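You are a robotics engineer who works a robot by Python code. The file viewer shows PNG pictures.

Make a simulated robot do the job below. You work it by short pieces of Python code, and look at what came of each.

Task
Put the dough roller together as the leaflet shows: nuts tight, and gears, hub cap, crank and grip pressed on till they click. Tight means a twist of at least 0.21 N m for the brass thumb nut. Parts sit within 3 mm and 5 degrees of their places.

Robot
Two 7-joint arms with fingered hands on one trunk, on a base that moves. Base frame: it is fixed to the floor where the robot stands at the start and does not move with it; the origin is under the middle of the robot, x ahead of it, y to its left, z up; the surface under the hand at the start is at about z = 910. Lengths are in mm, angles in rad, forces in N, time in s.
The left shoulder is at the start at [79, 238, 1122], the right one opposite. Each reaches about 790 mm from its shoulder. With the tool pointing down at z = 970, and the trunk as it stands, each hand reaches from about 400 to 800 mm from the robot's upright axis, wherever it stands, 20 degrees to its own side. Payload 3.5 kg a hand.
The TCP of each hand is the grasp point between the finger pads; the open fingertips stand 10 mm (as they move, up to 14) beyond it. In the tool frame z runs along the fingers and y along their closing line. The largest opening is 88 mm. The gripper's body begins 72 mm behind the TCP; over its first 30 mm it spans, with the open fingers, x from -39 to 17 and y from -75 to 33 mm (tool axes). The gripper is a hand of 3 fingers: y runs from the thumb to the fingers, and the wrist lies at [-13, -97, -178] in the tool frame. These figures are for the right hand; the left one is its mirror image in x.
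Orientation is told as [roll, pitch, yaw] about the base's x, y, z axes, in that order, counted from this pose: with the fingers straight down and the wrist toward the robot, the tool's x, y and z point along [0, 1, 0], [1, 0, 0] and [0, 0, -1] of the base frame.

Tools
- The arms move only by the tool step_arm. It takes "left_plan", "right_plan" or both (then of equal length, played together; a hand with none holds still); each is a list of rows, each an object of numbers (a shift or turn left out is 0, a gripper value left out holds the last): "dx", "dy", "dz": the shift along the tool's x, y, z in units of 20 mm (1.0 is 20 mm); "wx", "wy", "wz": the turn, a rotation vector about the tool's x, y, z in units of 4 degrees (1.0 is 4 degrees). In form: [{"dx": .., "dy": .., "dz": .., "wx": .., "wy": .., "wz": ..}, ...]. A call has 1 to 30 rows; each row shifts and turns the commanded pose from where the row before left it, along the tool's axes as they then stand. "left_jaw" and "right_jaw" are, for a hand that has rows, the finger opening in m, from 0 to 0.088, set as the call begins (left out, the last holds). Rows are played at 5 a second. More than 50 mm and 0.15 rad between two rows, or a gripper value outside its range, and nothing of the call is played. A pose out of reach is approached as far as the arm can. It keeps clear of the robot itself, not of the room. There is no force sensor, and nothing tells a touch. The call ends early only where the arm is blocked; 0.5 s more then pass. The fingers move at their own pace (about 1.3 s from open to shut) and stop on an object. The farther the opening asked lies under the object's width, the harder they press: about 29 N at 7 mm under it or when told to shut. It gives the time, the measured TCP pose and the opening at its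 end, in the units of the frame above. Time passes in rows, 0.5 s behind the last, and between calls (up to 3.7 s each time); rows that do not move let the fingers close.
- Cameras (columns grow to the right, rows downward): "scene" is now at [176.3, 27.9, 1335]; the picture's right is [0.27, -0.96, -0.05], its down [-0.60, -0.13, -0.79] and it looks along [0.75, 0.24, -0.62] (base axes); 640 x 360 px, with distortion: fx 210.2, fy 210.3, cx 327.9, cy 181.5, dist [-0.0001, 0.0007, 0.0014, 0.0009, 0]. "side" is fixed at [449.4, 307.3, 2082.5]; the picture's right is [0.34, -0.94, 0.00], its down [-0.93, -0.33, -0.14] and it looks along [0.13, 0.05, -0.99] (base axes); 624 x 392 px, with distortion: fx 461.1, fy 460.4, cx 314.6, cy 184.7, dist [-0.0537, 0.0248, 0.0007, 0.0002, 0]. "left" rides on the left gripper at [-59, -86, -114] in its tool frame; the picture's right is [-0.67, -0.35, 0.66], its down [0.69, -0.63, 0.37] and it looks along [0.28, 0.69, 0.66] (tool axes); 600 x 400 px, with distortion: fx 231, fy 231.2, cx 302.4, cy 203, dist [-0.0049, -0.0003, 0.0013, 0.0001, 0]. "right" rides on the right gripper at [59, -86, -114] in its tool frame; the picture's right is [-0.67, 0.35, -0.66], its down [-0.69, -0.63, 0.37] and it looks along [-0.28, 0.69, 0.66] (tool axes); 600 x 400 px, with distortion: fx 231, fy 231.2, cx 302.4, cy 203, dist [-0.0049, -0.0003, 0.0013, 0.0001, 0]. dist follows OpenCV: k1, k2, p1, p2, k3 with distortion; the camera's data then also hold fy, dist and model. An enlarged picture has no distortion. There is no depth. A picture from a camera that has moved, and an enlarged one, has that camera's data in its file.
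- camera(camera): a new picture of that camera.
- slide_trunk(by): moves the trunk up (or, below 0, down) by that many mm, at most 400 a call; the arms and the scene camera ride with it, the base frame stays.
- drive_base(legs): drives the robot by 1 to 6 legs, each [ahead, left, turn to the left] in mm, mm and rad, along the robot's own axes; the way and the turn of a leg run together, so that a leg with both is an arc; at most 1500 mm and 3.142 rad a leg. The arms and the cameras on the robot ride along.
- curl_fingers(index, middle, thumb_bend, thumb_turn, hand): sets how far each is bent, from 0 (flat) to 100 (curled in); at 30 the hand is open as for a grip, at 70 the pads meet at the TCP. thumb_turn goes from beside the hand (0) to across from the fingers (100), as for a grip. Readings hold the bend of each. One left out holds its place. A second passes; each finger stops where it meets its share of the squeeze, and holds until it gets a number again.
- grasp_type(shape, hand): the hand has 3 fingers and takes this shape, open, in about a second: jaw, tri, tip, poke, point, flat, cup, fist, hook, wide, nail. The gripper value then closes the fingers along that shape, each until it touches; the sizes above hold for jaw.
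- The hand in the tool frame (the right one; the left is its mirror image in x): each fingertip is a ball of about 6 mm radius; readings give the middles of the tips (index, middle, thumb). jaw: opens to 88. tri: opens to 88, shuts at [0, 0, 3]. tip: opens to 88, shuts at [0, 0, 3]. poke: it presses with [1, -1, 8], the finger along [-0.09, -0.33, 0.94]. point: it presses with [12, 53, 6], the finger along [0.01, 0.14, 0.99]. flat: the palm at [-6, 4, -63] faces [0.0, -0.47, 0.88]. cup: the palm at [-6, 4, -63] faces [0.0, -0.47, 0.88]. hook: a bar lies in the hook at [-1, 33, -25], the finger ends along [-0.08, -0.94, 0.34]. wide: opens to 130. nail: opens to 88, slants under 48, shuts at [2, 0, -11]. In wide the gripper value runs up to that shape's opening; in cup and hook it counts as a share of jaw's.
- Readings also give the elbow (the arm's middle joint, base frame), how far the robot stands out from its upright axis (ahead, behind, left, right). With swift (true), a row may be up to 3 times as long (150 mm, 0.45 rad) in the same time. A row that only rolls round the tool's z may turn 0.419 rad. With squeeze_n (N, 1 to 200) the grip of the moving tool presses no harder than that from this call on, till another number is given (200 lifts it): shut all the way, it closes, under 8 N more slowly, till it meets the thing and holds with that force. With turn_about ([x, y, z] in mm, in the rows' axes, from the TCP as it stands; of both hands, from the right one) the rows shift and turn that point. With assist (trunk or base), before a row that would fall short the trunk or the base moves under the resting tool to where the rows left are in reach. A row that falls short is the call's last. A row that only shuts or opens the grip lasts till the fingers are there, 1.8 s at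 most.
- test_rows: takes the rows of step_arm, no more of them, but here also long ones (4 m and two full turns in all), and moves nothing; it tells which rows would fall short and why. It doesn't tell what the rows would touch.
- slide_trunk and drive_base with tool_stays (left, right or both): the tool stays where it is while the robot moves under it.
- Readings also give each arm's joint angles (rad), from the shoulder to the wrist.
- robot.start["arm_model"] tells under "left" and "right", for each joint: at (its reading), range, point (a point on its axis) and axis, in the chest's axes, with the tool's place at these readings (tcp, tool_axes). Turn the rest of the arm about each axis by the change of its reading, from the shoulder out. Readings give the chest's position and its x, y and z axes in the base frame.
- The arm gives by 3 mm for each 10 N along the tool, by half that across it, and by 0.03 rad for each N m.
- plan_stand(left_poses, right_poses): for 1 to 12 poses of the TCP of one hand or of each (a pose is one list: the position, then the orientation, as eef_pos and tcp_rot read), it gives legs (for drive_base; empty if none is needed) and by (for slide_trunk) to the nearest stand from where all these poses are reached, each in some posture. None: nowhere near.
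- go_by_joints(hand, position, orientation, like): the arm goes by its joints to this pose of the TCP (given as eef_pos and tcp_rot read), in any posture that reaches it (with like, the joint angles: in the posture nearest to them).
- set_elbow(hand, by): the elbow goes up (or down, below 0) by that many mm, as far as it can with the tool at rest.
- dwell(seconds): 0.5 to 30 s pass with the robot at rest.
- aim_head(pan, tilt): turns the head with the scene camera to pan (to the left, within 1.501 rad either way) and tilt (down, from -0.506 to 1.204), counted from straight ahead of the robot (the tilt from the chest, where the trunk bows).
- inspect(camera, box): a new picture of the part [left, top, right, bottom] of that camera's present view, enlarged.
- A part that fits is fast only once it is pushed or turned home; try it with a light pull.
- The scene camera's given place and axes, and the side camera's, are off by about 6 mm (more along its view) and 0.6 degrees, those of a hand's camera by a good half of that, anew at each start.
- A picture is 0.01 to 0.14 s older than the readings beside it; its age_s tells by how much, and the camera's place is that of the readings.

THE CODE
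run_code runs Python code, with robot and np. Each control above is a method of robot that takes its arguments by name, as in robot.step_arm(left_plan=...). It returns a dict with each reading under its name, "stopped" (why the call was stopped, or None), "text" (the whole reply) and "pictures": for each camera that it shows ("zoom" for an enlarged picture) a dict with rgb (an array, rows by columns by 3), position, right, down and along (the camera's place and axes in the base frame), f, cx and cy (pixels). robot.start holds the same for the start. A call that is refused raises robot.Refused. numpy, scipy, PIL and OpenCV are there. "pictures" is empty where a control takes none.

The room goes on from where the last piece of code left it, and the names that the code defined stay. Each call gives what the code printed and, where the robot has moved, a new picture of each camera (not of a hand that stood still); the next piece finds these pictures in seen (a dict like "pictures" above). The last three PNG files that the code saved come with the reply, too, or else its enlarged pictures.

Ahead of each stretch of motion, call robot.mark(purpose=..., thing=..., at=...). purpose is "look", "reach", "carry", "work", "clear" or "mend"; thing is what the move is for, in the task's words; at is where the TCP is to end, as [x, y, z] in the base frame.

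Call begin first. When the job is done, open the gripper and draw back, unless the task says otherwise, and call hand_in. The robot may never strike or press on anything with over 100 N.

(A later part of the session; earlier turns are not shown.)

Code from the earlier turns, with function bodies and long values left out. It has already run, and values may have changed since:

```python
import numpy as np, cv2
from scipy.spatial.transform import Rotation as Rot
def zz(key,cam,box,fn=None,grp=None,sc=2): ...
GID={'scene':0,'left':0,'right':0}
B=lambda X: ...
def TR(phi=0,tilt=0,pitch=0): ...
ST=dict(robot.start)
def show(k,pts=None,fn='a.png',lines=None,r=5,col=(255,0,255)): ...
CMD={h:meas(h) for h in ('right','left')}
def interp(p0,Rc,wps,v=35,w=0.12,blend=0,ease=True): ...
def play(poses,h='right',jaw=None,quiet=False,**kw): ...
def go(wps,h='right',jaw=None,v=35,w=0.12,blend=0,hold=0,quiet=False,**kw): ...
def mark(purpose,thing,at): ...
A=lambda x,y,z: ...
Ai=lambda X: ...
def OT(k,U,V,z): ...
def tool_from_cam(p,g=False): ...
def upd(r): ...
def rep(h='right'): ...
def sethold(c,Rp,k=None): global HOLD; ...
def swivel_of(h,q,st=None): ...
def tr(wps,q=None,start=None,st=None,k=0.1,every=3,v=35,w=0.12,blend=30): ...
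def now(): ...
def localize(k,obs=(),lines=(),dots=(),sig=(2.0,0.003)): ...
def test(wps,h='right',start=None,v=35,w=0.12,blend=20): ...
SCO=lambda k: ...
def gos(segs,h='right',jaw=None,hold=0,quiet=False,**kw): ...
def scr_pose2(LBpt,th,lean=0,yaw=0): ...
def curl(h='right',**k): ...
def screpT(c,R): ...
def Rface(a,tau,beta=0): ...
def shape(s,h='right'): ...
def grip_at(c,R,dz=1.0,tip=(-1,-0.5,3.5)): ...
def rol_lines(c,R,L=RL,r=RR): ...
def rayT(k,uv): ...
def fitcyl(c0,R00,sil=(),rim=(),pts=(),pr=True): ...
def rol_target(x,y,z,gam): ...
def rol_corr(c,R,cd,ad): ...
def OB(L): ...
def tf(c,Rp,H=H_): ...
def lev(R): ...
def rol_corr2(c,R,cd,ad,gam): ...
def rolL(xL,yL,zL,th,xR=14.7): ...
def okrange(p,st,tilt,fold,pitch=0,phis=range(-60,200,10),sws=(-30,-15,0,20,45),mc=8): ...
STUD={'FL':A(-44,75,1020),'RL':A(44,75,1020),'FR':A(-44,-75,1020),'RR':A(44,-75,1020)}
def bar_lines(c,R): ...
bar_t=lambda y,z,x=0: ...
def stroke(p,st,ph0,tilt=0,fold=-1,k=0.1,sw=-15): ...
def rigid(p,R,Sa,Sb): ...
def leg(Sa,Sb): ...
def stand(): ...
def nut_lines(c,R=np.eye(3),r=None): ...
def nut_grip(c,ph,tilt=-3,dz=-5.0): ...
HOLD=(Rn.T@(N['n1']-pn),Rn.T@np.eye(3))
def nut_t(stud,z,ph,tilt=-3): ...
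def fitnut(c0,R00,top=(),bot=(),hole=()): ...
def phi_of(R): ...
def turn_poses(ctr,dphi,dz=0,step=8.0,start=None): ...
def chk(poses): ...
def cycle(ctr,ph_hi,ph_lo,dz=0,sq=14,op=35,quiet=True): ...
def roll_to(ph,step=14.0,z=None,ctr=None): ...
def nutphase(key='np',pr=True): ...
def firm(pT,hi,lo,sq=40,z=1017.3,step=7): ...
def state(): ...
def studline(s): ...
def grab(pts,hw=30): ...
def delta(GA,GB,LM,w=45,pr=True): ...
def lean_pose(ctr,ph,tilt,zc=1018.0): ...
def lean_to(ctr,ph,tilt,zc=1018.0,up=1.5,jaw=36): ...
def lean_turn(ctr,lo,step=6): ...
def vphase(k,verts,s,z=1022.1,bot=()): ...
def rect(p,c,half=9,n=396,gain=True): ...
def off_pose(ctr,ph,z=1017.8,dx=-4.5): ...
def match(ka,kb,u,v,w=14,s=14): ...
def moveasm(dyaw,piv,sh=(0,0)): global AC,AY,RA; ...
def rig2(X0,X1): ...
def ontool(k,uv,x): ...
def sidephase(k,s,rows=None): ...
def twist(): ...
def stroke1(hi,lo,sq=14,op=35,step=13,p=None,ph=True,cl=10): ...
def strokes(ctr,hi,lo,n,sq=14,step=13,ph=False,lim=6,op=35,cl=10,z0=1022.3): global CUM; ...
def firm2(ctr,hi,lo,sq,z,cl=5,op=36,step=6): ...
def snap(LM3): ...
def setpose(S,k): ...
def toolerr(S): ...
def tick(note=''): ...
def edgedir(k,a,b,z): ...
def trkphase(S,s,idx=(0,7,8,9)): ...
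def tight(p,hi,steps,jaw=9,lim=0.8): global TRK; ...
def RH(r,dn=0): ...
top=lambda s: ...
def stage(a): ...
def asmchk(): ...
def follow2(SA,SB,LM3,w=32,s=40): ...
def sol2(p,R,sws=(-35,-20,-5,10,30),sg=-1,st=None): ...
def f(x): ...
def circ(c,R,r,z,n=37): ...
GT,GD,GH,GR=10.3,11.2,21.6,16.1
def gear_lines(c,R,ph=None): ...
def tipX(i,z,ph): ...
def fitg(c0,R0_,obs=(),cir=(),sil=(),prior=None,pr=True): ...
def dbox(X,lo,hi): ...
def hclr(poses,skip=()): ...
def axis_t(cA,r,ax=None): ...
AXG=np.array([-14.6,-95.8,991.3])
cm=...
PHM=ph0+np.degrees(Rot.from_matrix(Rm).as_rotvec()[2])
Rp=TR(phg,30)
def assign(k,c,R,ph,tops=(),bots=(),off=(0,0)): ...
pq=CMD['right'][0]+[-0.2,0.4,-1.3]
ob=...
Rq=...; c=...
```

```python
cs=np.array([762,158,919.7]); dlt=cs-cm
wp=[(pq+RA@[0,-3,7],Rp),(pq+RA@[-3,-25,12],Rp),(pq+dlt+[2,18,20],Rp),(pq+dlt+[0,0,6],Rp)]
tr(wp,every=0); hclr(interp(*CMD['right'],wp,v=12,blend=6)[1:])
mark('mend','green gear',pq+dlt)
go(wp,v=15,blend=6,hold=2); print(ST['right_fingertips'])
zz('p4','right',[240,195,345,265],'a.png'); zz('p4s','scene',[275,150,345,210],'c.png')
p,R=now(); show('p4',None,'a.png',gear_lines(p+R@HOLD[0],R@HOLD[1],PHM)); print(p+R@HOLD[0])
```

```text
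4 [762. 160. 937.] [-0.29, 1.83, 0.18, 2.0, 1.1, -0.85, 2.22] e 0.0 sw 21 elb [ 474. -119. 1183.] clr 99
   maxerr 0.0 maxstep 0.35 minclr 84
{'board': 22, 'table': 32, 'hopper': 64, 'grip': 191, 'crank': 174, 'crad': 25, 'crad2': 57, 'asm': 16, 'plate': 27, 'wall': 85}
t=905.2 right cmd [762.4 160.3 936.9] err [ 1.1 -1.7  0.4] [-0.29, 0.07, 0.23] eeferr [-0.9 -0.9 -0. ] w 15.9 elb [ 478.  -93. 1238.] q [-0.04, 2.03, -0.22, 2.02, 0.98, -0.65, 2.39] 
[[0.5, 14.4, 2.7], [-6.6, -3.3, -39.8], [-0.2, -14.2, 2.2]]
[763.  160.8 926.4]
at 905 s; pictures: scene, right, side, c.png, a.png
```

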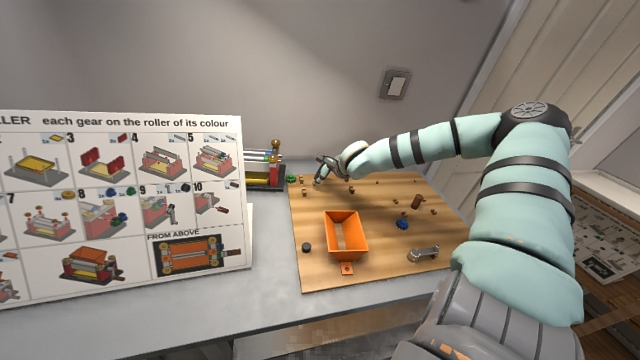

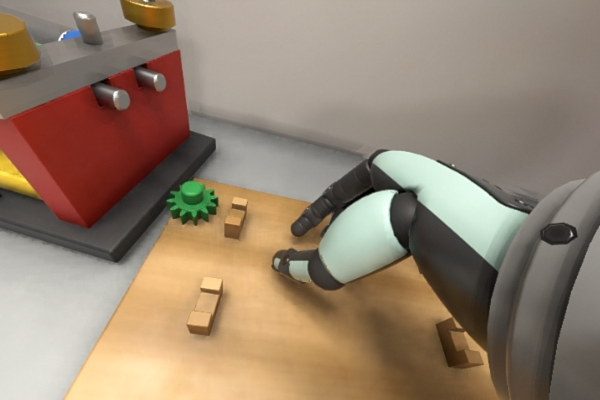

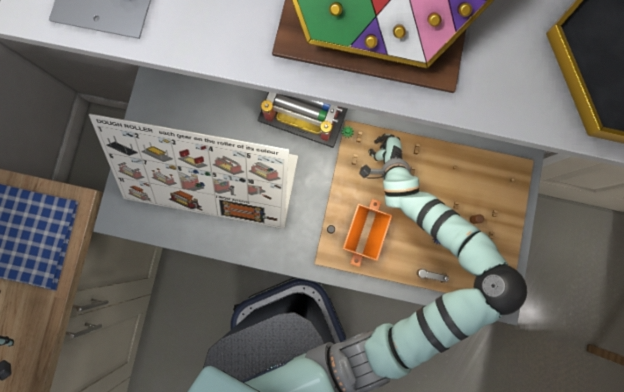

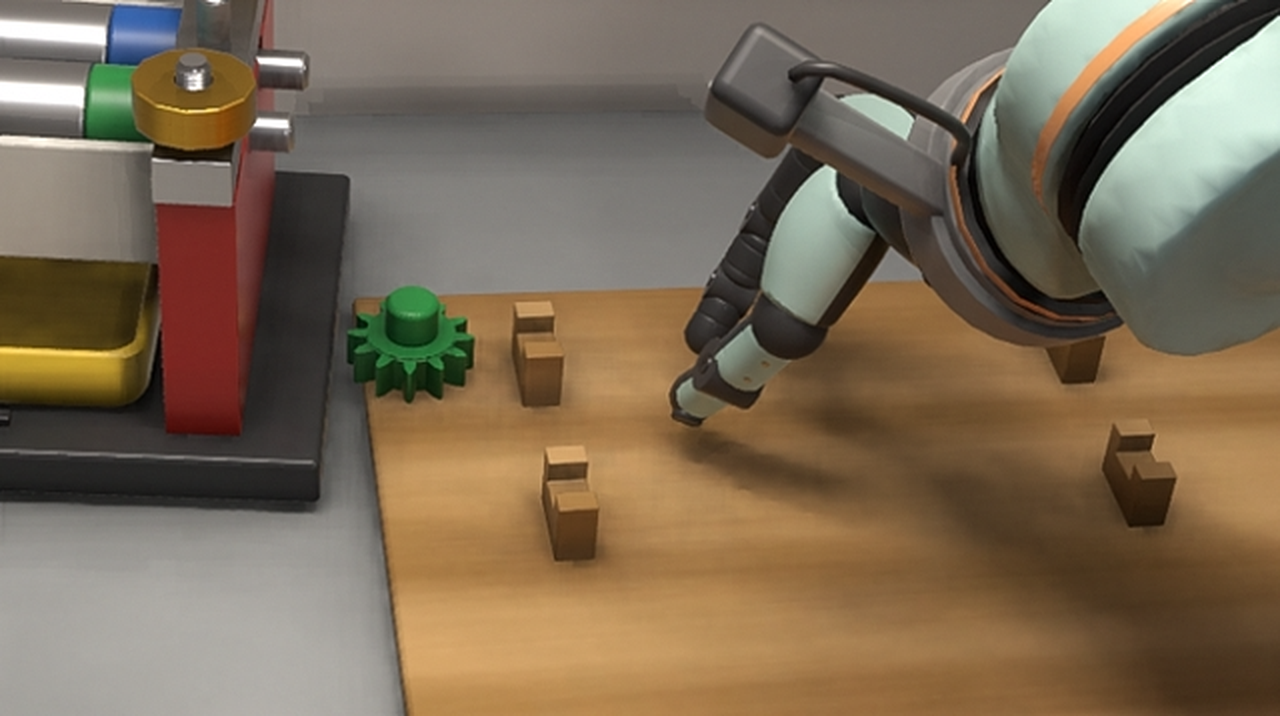

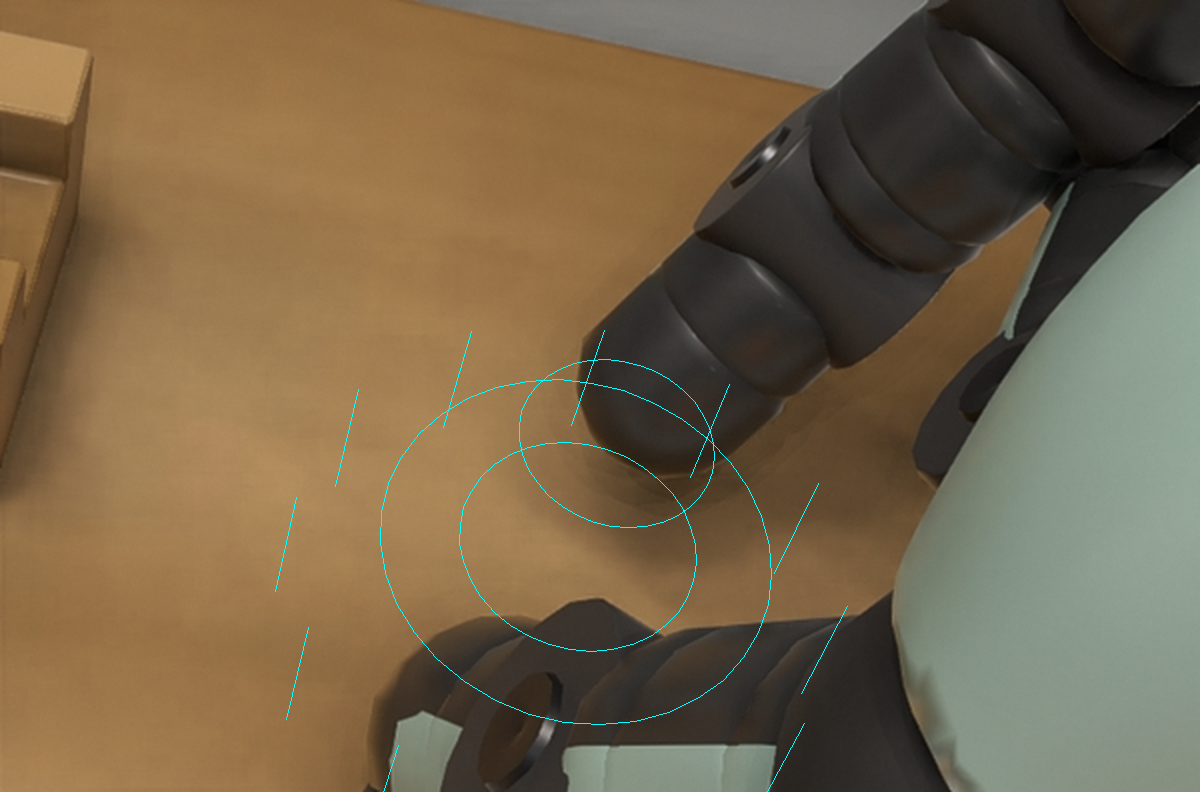

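```python
zz('m4','side',[325,115,372,147],'a.png'); zz('m5','right',[150,170,240,230],'b.png'); zz('m5w','right',[0,0,300,200],'c.png')
```

```text
at 905 s; pictures: a.png, b.png, c.png
```

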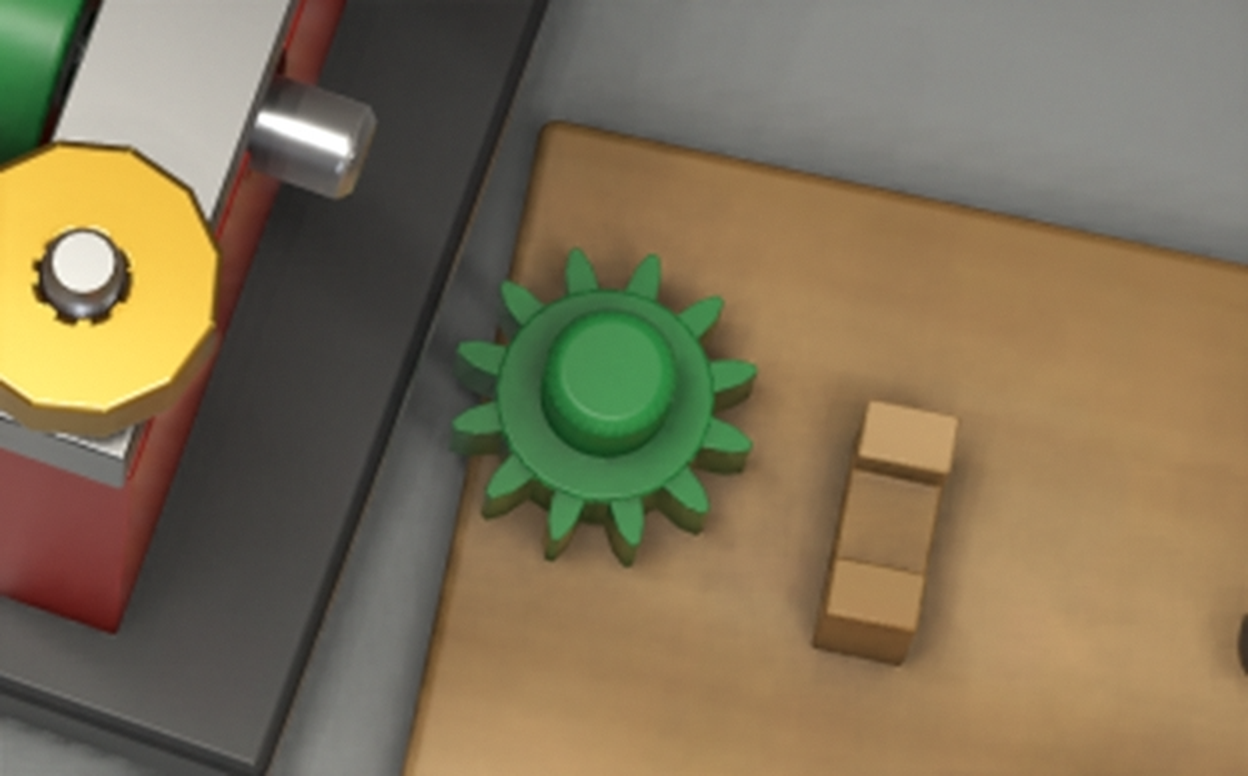

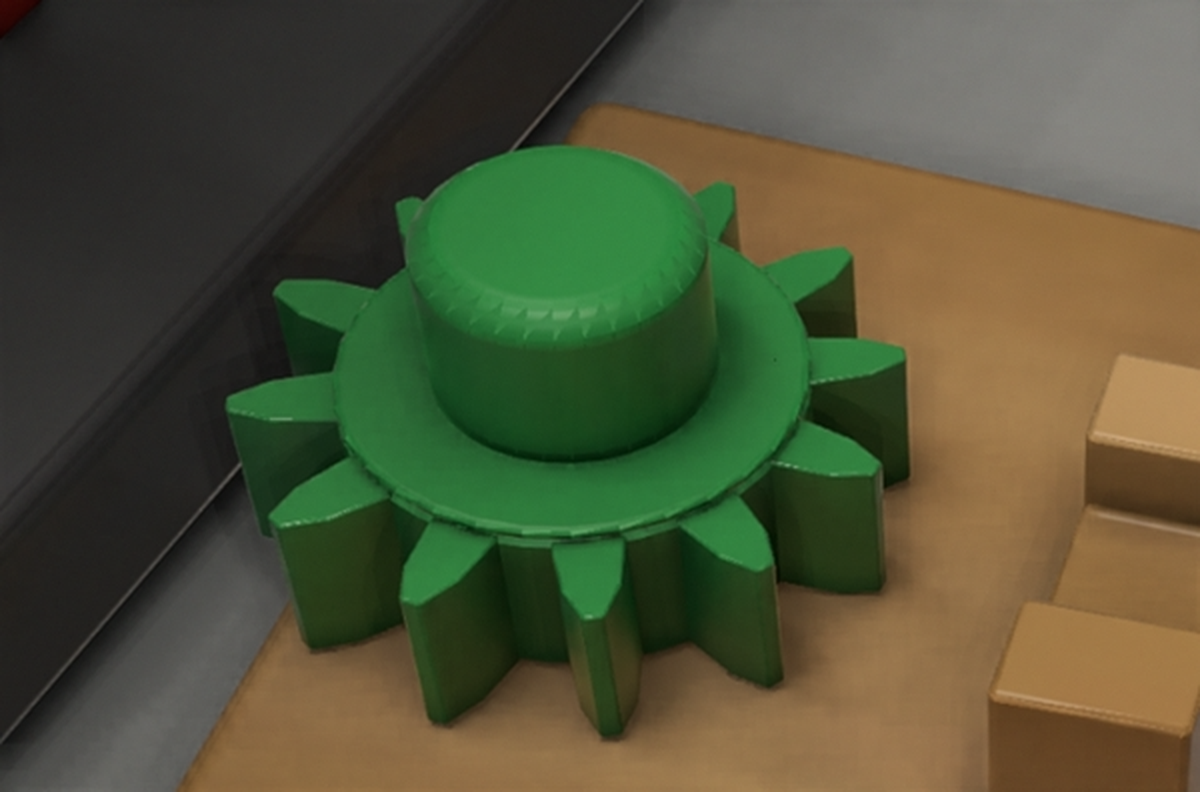

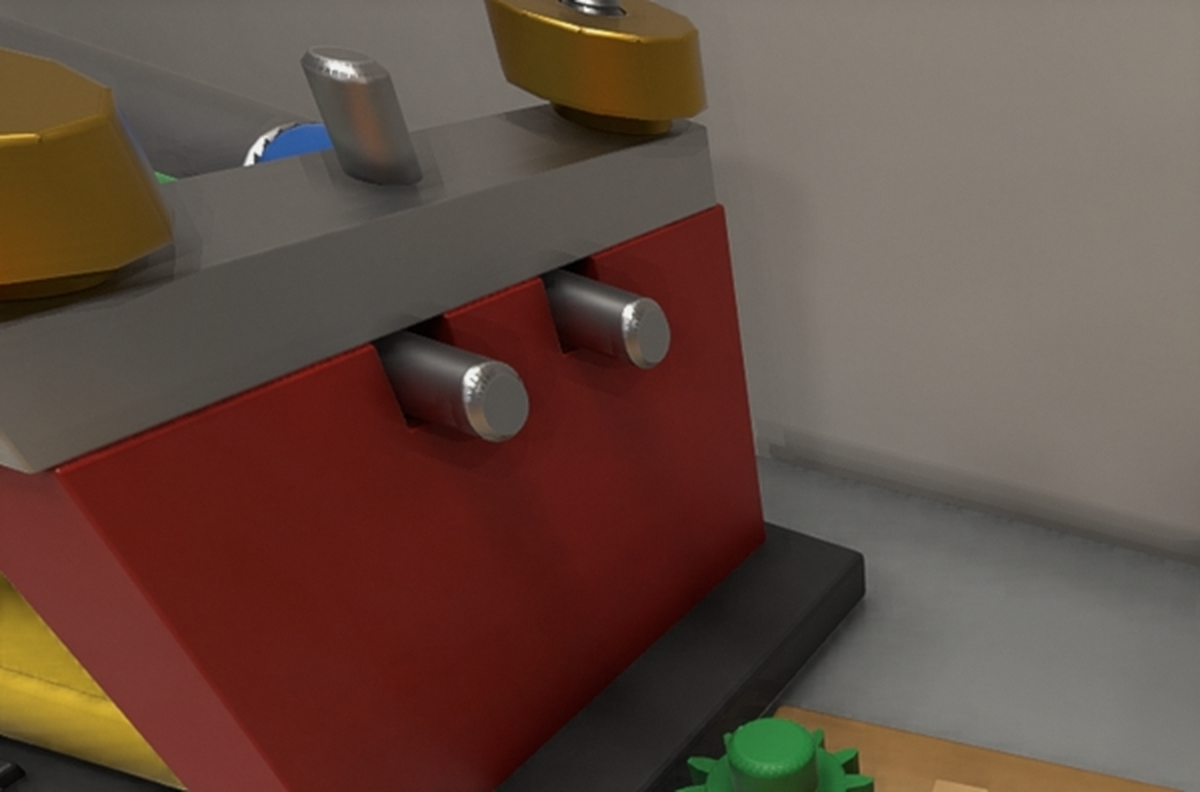

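```python
tp=[(655,255),(720,298),(755,371),(750,445),(704,511),(632,546),(555,540),(487,497),(455,428),(459,348),(504,284),(575,249)]
c0=OT('m4',610,371,919.7+GH); ph0=np.degrees(np.arctan2(*(OT('m4',*tp[0],919.7+GT)-c0)[1::-1]))
cm,Rm=fitg(c0-[0,0,GH],np.eye(3),[('m4',t,tipX(i,GT,ph0)) for i,t in enumerate(tp)]+[('m4',(610,371),[0,0,GH])],prior=[3,3,.1,.3,.3,5]); PHM=ph0+np.degrees(Rot.from_matrix(Rm).as_rotvec()[2]); print(cm,Ai(cm),PHM)
phg=PHM-15; Rg=TR(phg,0); pg=cm+[0,0,9.5]-Rg@[-1.5,0.8,0]; hclr([(pg,Rg)])
wp=[(np.array([775,195,972.]),TR(phg,12)),(pg+[0,-3,32],Rg)]
test(wp); q=tr(wp+[(pg,Rg)],every=2); hclr(interp(*CMD['right'],wp+[(pg,Rg)],blend=10))
HOLD=(np.array([-1.5,0.8,9.5]),Rg.T)
pe,Re=axis_t(A(AXG[0],-116,AXG[2]),80)
wp2=[(pg+[0,0,14],Rg),(pg+RA@[0,-10,40],Rg),(pe+RA@[0,-18,8],Re),(pe,Re)]
tr(wp2,q=q,start=(pg,Rg),every=4); hclr(interp(pg,Rg,wp2,blend=10)[1:])
```

```text
fit [788.  232.2 919.7] [-0.34, -0.83, 0.74] sd [0.06, 0.06, 0.1, 0.25, 0.24, 0.11] res [-2.  3. -2.  3. -2. -1. -2.  1.  0. -1.  1. -3.  0. -2.  3. -3.  0. -3.  2.  1.  1.  1.  0.  3.  0.  1.  0. -0.  0. -1. -3.  0.]
[788.  232.2 919.7] [ -14.  -125.   919.7] -7.203788229900054
{'board': 17, 'table': 27, 'hopper': 120, 'grip': 338, 'crank': 319, 'crad': 21, 'crad2': 145, 'asm': 2, 'plate': 12, 'wall': 54}
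6 rows: every row is in reach | hand clr 49
    k 0.0 e0.01 st0.35 c49 [-0.9, 2.5, 0.8, 1.6, 1.8, -1.3, 2.1]
    k 0.1 e0.04 st0.40 c49 [1.0, 1.3, -0.7, 1.7, 1.6, -2.1, 2.3]
    k 0.3 e0.00 st0.38 c49 [1.1, 1.3, -0.7, 1.7, 1.6, -2.1, 2.3]
   0 [764. 166. 943.] [0.08, 1.77, -0.11, 2.01, 1.19, -1.02, 2.18] e 0.0 sw 16 elb [ 484. -118. 1168.] clr 110
   2 [773. 189. 965.] [0.62, 1.56, -0.39, 1.94, 1.44, -1.64, 2.18] e 0.0 sw -1 elb [ 524.  -82. 1123.] clr 94
   4 [784. 221. 962.] [0.96, 1.35, -0.62, 1.78, 1.55, -2.06, 2.24] e 0.0 sw -9 elb [ 564.  -20. 1100.] clr 63
   6 [788. 234. 929.] [0.99, 1.27, -0.71, 1.72, 1.49, -2.05, 2.24] e 0.0 sw -8 elb [ 571.   -0. 1085.] clr 54
   maxerr 0.005 maxstep 0.32 minclr 51
{'board': 17, 'table': 27, 'hopper': 74, 'grip': 208, 'crank': 190, 'crad': 21, 'crad2': 68, 'asm': 2, 'plate': 12, 'wall': 51}
code407:17: RuntimeWarning: invalid value encountered in divide
  R=RH(r); a=R@HOLD[1][:,2]; b=-RA[:,1] if ax is None else ax; v=np.cross(a,b); D=Rot.from_rotvec(v/np.linalg.norm(v)*np.arcsin(np.linalg.norm(v))).as_matrix(); R=D@R
numpy/linalg/_linalg.py:2431: RuntimeWarning: invalid value encountered in det
  r = _umath_linalg.det(a, signature=signature)
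Traceback (most recent call last):
  File "code421", line 11, in <module>
    tr(wp2,q=q,start=(pg,Rg),every=4); hclr(interp(pg,Rg,wp2,blend=10)[1:])
    ~~^^^^^^^^^^^^^^^^^^^^^^^^^^^^^^^
  File "code50", line 2, in tr
    poses=interp(*(start or CMD['right']),wps,v=v,w=w,blend=blend); Q,E=track('right',np.array(ST['right_joint angles']) if q is None else q,poses,st=st,k=k)
  File "code20", line 19, in interp
    L=np.linalg.norm(ps[i]-ps[i-1]); rv=Rot.from_matrix(Rs[i-1].T@Rs[i]).as_rotvec()
                                        ~~~~~~~~~~~~~~~^^^^^^^^^^^^^^^^^
numpy.linalg.LinAlgError: SVD did not converge
at 905 s; pictures: scene, side
```

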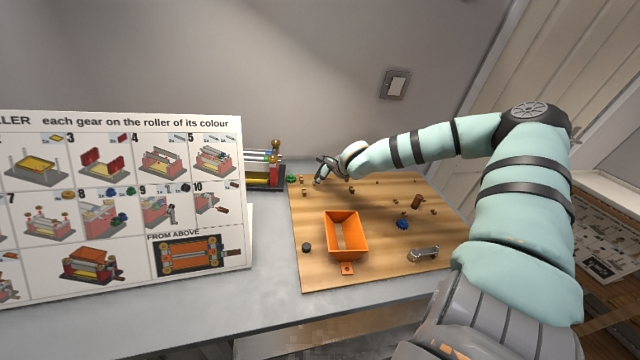

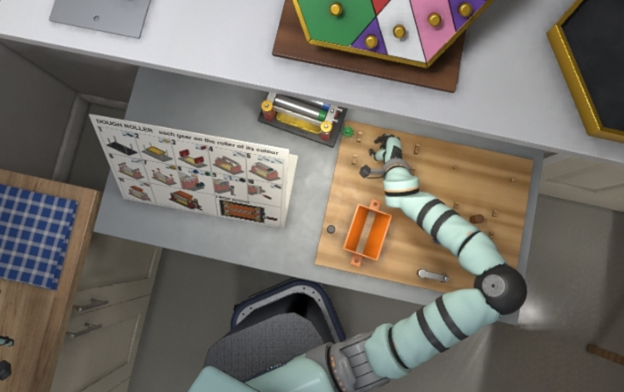

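```python
def axis_t(cA,r,ax=None):
    R=RH(r); a=R@HOLD[1][:,2]; b=-RA[:,1] if ax is None else ax; v=np.cross(a,b); n=np.linalg.norm(v)
    if n>1e-9: R=Rot.from_rotvec(v/n*np.arctan2(n,a@b)).as_matrix()@R
    return np.array(cA)-R@HOLD[0],R
Rg=TR(phg,3); pg=cm+[0,0,6.4]-Rg@[-1.5,0.8,3]; hclr([(pg,Rg)])
mark('mend','green gear',pg)
r=upd(robot.set_elbow(hand='right',by=-135)); GID['right']+=1; rep(); print(swivel_of('right',np.array(ST['right_joint angles']),None))
wp=[(np.array([774,190,970.]),TR(phg,14)),(pg+[0,-4,34],Rg)]
test(wp)
```

```text
{'board': 17, 'table': 27, 'hopper': 115, 'grip': 331, 'crank': 311, 'crad': 20, 'crad2': 143, 'asm': 7, 'plate': 13, 'wall': 60}
t=907.1 right cmd [762.4 160.3 936.9] err [ 0.5 -2.5  0.3] [-0.36, 0.07, 0.25] eeferr [-1.9 -1.9  0.1] w 15.9 elb [ 476. -109. 1220.] q [1.09, 1.96, -1.3, 2.08, 1.0, -0.74, 2.3] 
28.232268010007854
6 rows: every row is in reach | hand clr 56
    k 0.0 e0.00 st0.23 c56 [1.4, 1.5, -1.2, 1.8, 1.6, -1.8, 2.2]
    k 0.1 e0.00 st0.23 c56 [1.4, 1.5, -1.2, 1.8, 1.6, -1.8, 2.2]
    k 0.3 e0.00 st0.24 c56 [1.3, 1.5, -1.1, 1.8, 1.6, -1.8, 2.2]
at 907 s; pictures: scene, side
```

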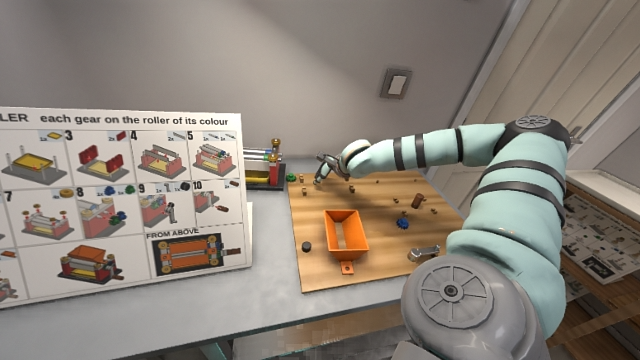

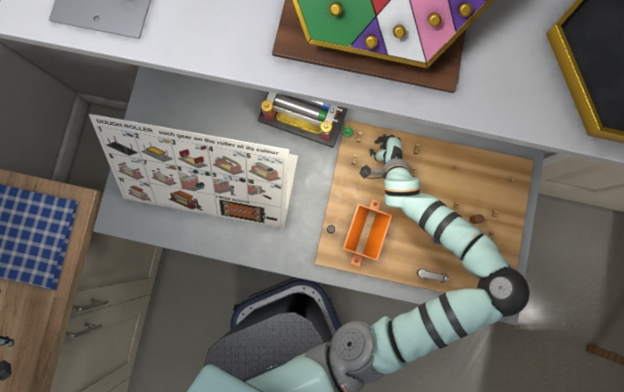

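```python
go(wp,v=22,w=0.12,blend=12)
shape('jaw'); rep(); print(swivel_of('right',np.array(ST['right_joint angles']),None))
zz('p5','right',[220,210,325,280],'a.png'); show('p5',None,'a.png',gear_lines(cm,np.eye(3),PHM)); zz('p5s','scene',[255,130,335,200],'c.png')
q=tr([(pg,Rg)],every=0)
HOLD=(Rg.T@(cm-pg),Rg.T)
pe,Re=axis_t(A(AXG[0],-116,AXG[2]),80)
wp2=[(pg+[0,0,14],Rg),(pg+RA@[0,-10,40],Rg),(pe+RA@[0,-18,8],Re),(pe,Re)]
tr(wp2,q=q,start=(pg,Rg),every=4); hclr(interp(pg,Rg,wp2,blend=10)[1:])
```

```text
t=908.8 right cmd [787.8 229.7 963.2] err [-0.3 -0.6 -0.6] [-0.26, -0.13, 0.34] eeferr [-2.3 -1.4 -0.2] w 15.9 elb [ 561.  -19. 1167.] q [1.38, 1.51, -1.2, 1.8, 1.59, -1.76, 2.24] 
909.7 jaw [33.0, 33.0, 34.0, 98.0] [[3.9, 46.9, 2.8], [-10.2, 46.9, 4.4], [0.6, -48.3, 1.7]] 80.8 None
t=909.7 right cmd [787.8 229.7 963.2] err [-0.2 -1.5 -1.2] [-0.19, -0.02, 0.34] eeferr [-1.3 -2.2 -1.8] w 80.8 elb [ 562.  -16. 1169.] q [1.38, 1.5, -1.2, 1.8, 1.59, -1.76, 2.24] 
9.338416505073788
   0 [788. 234. 929.] [1.33, 1.45, -1.22, 1.77, 1.51, -1.71, 2.27] e 0.0 sw 10 elb [ 569.   -7. 1153.] clr 60
   maxerr 0.0 maxstep 0 minclr 60
   0 [787. 232. 946.] [1.35, 1.47, -1.21, 1.78, 1.55, -1.74, 2.26] e 0.0 sw 10 elb [ 567.  -10. 1159.] clr 58
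   4 [786. 222. 975.] [1.32, 1.59, -1.12, 1.72, 1.79, -1.58, 2.25] e 0.0 sw 9 elb [ 550.  -38. 1176.] clr 95
   8 [786. 219. 983.] [1.21, 1.68, -1.06, 1.64, 2.04, -1.31, 2.23] e 0.0 sw 11 elb [ 532.  -62. 1181.] clr 99
   12 [786. 217. 991.] [1.04, 1.77, -1.02, 1.62, 2.36, -1.0, 2.14] e 0.0 sw 16 elb [ 513.  -83. 1186.] clr 97
   16 [786. 214. 999.] [0.78, 1.83, -0.92, 1.64, 2.84, -0.72, 1.91] e 0.0 sw 24 elb [ 498.  -98. 1188.] clr 94
   18 [788. 232. 992.] [0.45, 1.73, -0.52, 1.64, 2.71, -0.69, 2.05] e 0.0 sw 17 elb [ 502. -102. 1155.] clr 94
   maxerr 0.0 maxstep 0.4 minclr 58
{'board': 20, 'table': 30, 'hopper': 115, 'grip': 170, 'crank': 228, 'crad': 9, 'crad2': 75, 'asm': 20, 'plate': 42, 'wall': 63}
at 910 s; pictures: scene, right, side, a.png, c.png
```

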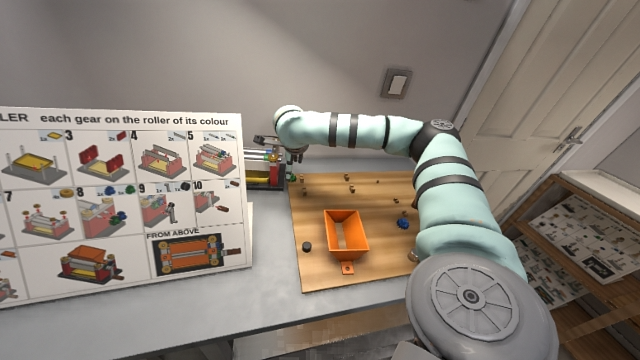

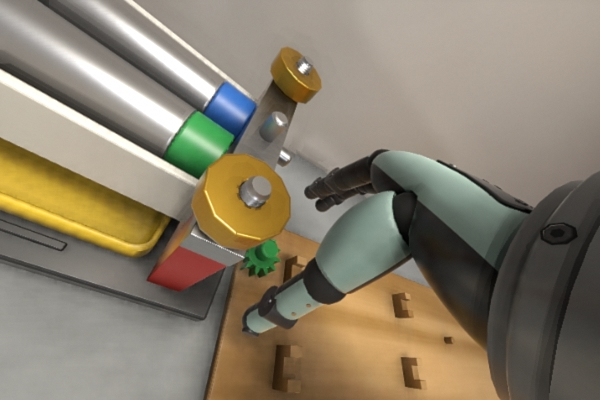

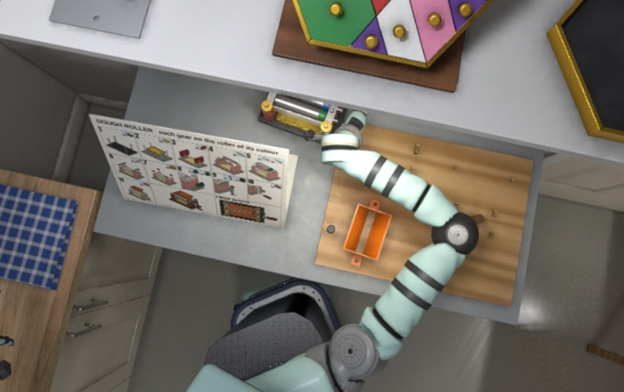

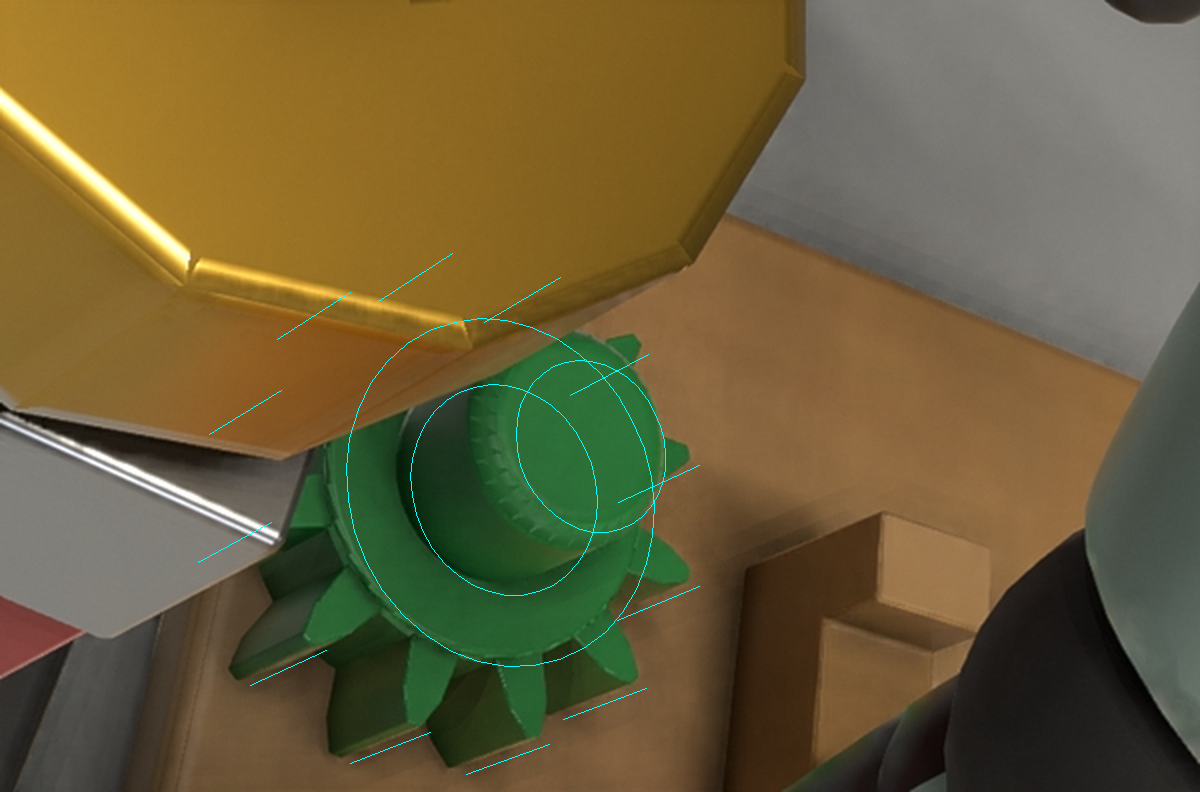

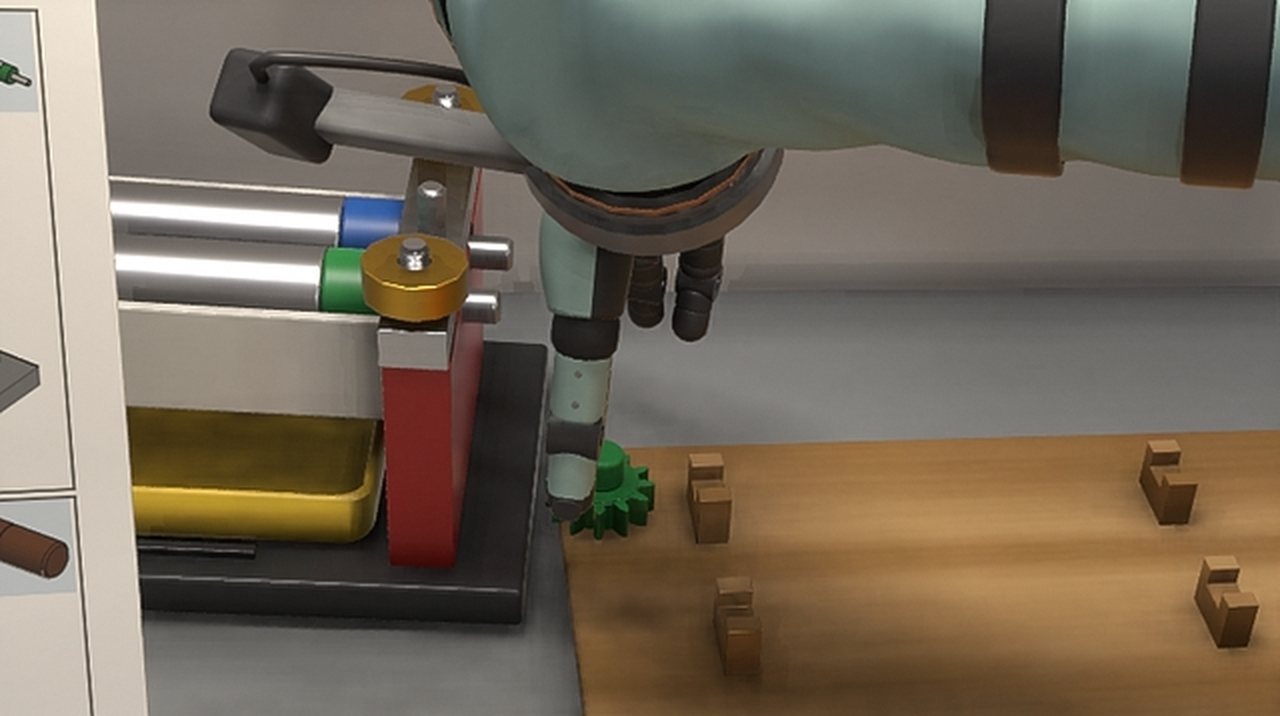

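```python
ob=assign('p5',cm,np.eye(3),PHM,tops=[(637,340),(688,456),(687,574),(634,679),(535,735),(413,722),(306,641)],bots=[(232,676),(333,755),(452,766)],off=(-14,-11))+[('p5',(578,434),[0,0,GH])]
localize('p5',obs=[(k,uv,cm+np.array(X)) for k,uv,X in ob],sig=(3,0.004))
p,R=tool_from_cam('p5',True); e=p-CMD['right'][0]; print(e)
r=upd(robot.set_elbow(hand='right',by=-60)); GID['right']+=1; rep(); print(swivel_of('right',np.array(ST['right_joint angles']),None))
go([(pg+[0,0,9]-e*0.7,Rg)],v=9,jaw=41,hold=2)
zz('p6','right',[0,0,600,400],'a.png'); zz('p6s','scene',[255,140,325,200],'c.png'); print(ST['right_fingertips'])
show('p6',{s:B(top(s)) for s in STUD}|{'pR':B(A(0,-74.6,1019.6))},'a.png',gear_lines(cm,np.eye(3),PHM))
```

```text
loc [ 0.5 -2.1 -1.3] [0.06, 0.12, -0.04] res [-0.  1. -0. -3.  1.  2. -1.  0. -1.  1.  0.  1.  2. -1. -0. -0.  1.  0. -1.  0. -1. -1.]
[ 0.  -3.5 -2.7]
t=911.0 right cmd [787.8 229.7 963.2] err [-0.2 -1.7 -1.2] [-0.17, -0.01, 0.34] eeferr [-1.2 -2.3 -2.1] w 81.8 elb [ 564.  -17. 1111.] q [1.02, 1.37, -0.68, 1.78, 1.57, -2.02, 2.24] 
-6.266321764516254
t=912.9 right cmd [787.8 236.2 940.1] err [ 1.3 -1.  -1.3] [-0.17, 0.02, 0.33] eeferr [-2.1 -2.1 -1.5] w 40.3 elb [ 567.  -11. 1098.] q [0.99, 1.33, -0.7, 1.77, 1.5, -1.99, 2.25] 
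[[3.8, 26.6, 3.9], [-9.4, 26.5, 2.7], [0.3, -26.4, 3.5]]
at 913 s; pictures: scene, right, side, c.png, a.png
```

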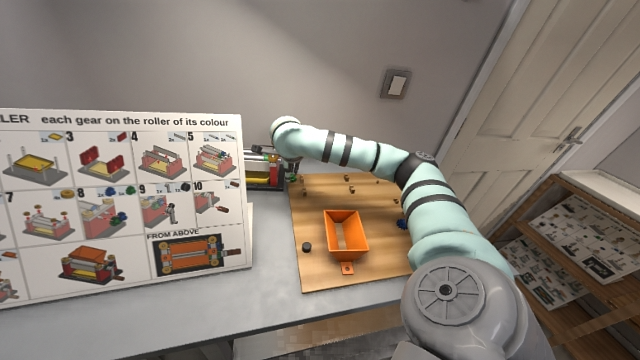

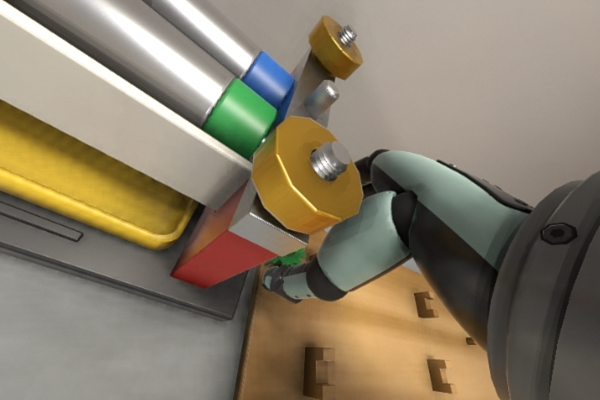

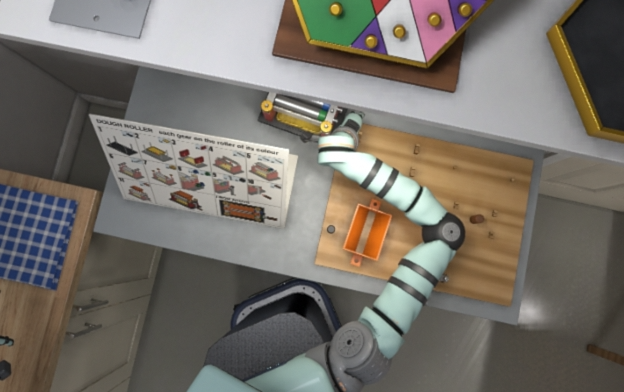

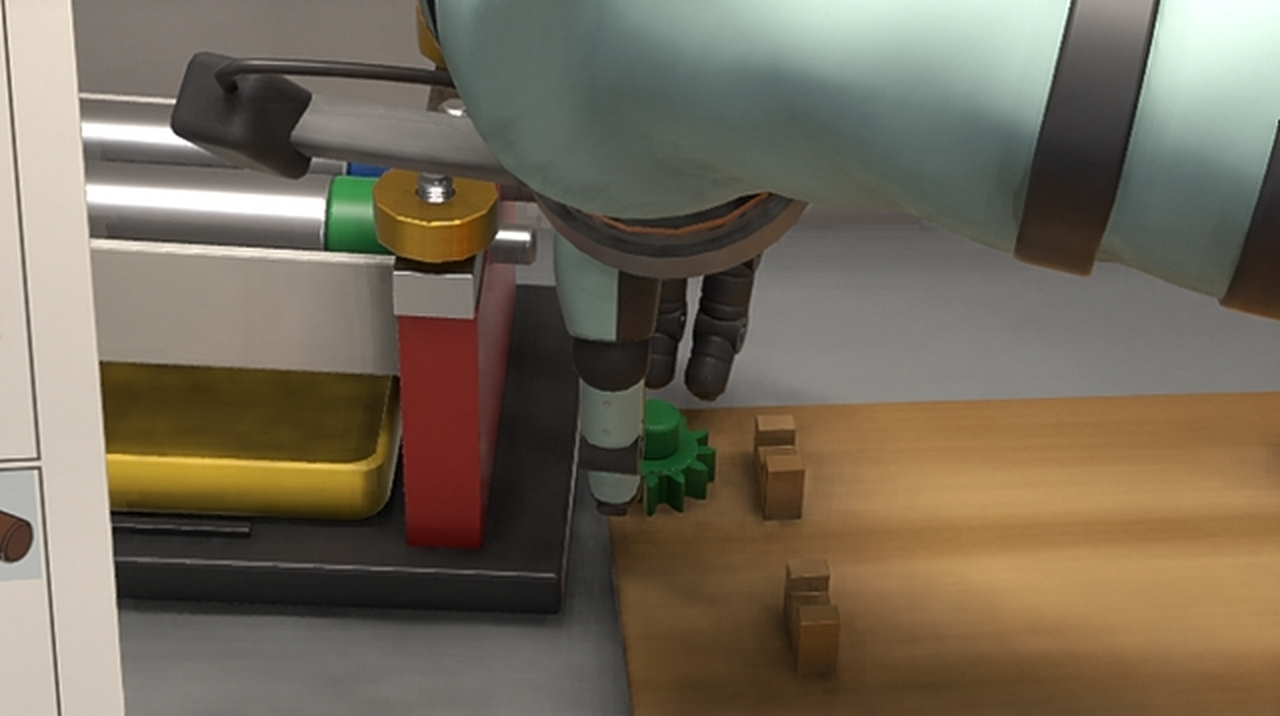

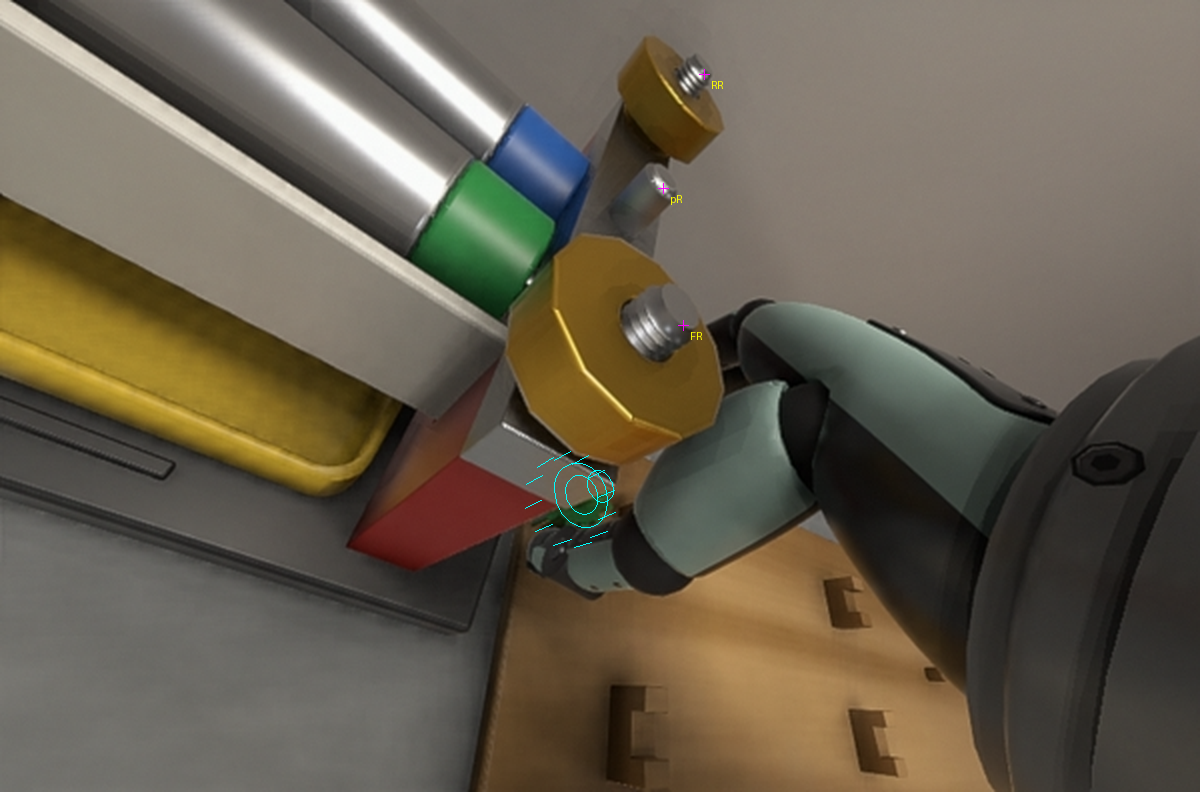

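```python
zz('p6a','right',[255,235,330,285],'a.png'); zz('p6b','right',[290,20,380,180],'b.png')
localize('p6',obs=[('p6',(680,306),top('FR')),('p6',(703,68),top('RR')),('p6',(417,571),A(-55,-84.4,927.6)),('p6',(348,547),A(-55,-65.7,927.6))],sig=(3,0.004))
p,R=tool_from_cam('p6',True); print(p-CMD['right'][0],R.T@(cm+[0,0,6.4]-p))
show('p6a',None,'a.png',gear_lines(cm,np.eye(3),PHM))
localize('p6s',obs=[('p6s',(659,411),cm+[0,0,GH]),('p6s',(415,546),A(-55,-65.7,927.6)+RA@[0,-2.3,0]),('p6s',(480,547),A(-55,-84.4,927.6))][::2],sig=(3,0.004))
show('p6s',{str(i):B(p+R@np.array(t)) for i,t in enumerate(ST['right_fingertips'])},'c.png',gear_lines(cm,np.eye(3),PHM))
```

```text
loc [-1.8 -1.2 -0.7] [0.24, -0.3, 0.08] res [ 1.  1. -0. -1.  2.  0. -3. -2.]
[ 0.1 -1.7 -2. ] [-2.8  0.9 11.8]
loc [ 2.2 -0.5 -1.6] [-0.04, 0.01, 0.11] res [-2.  0.  2. -0.]
at 913 s; pictures: b.png, a.png, c.png
```

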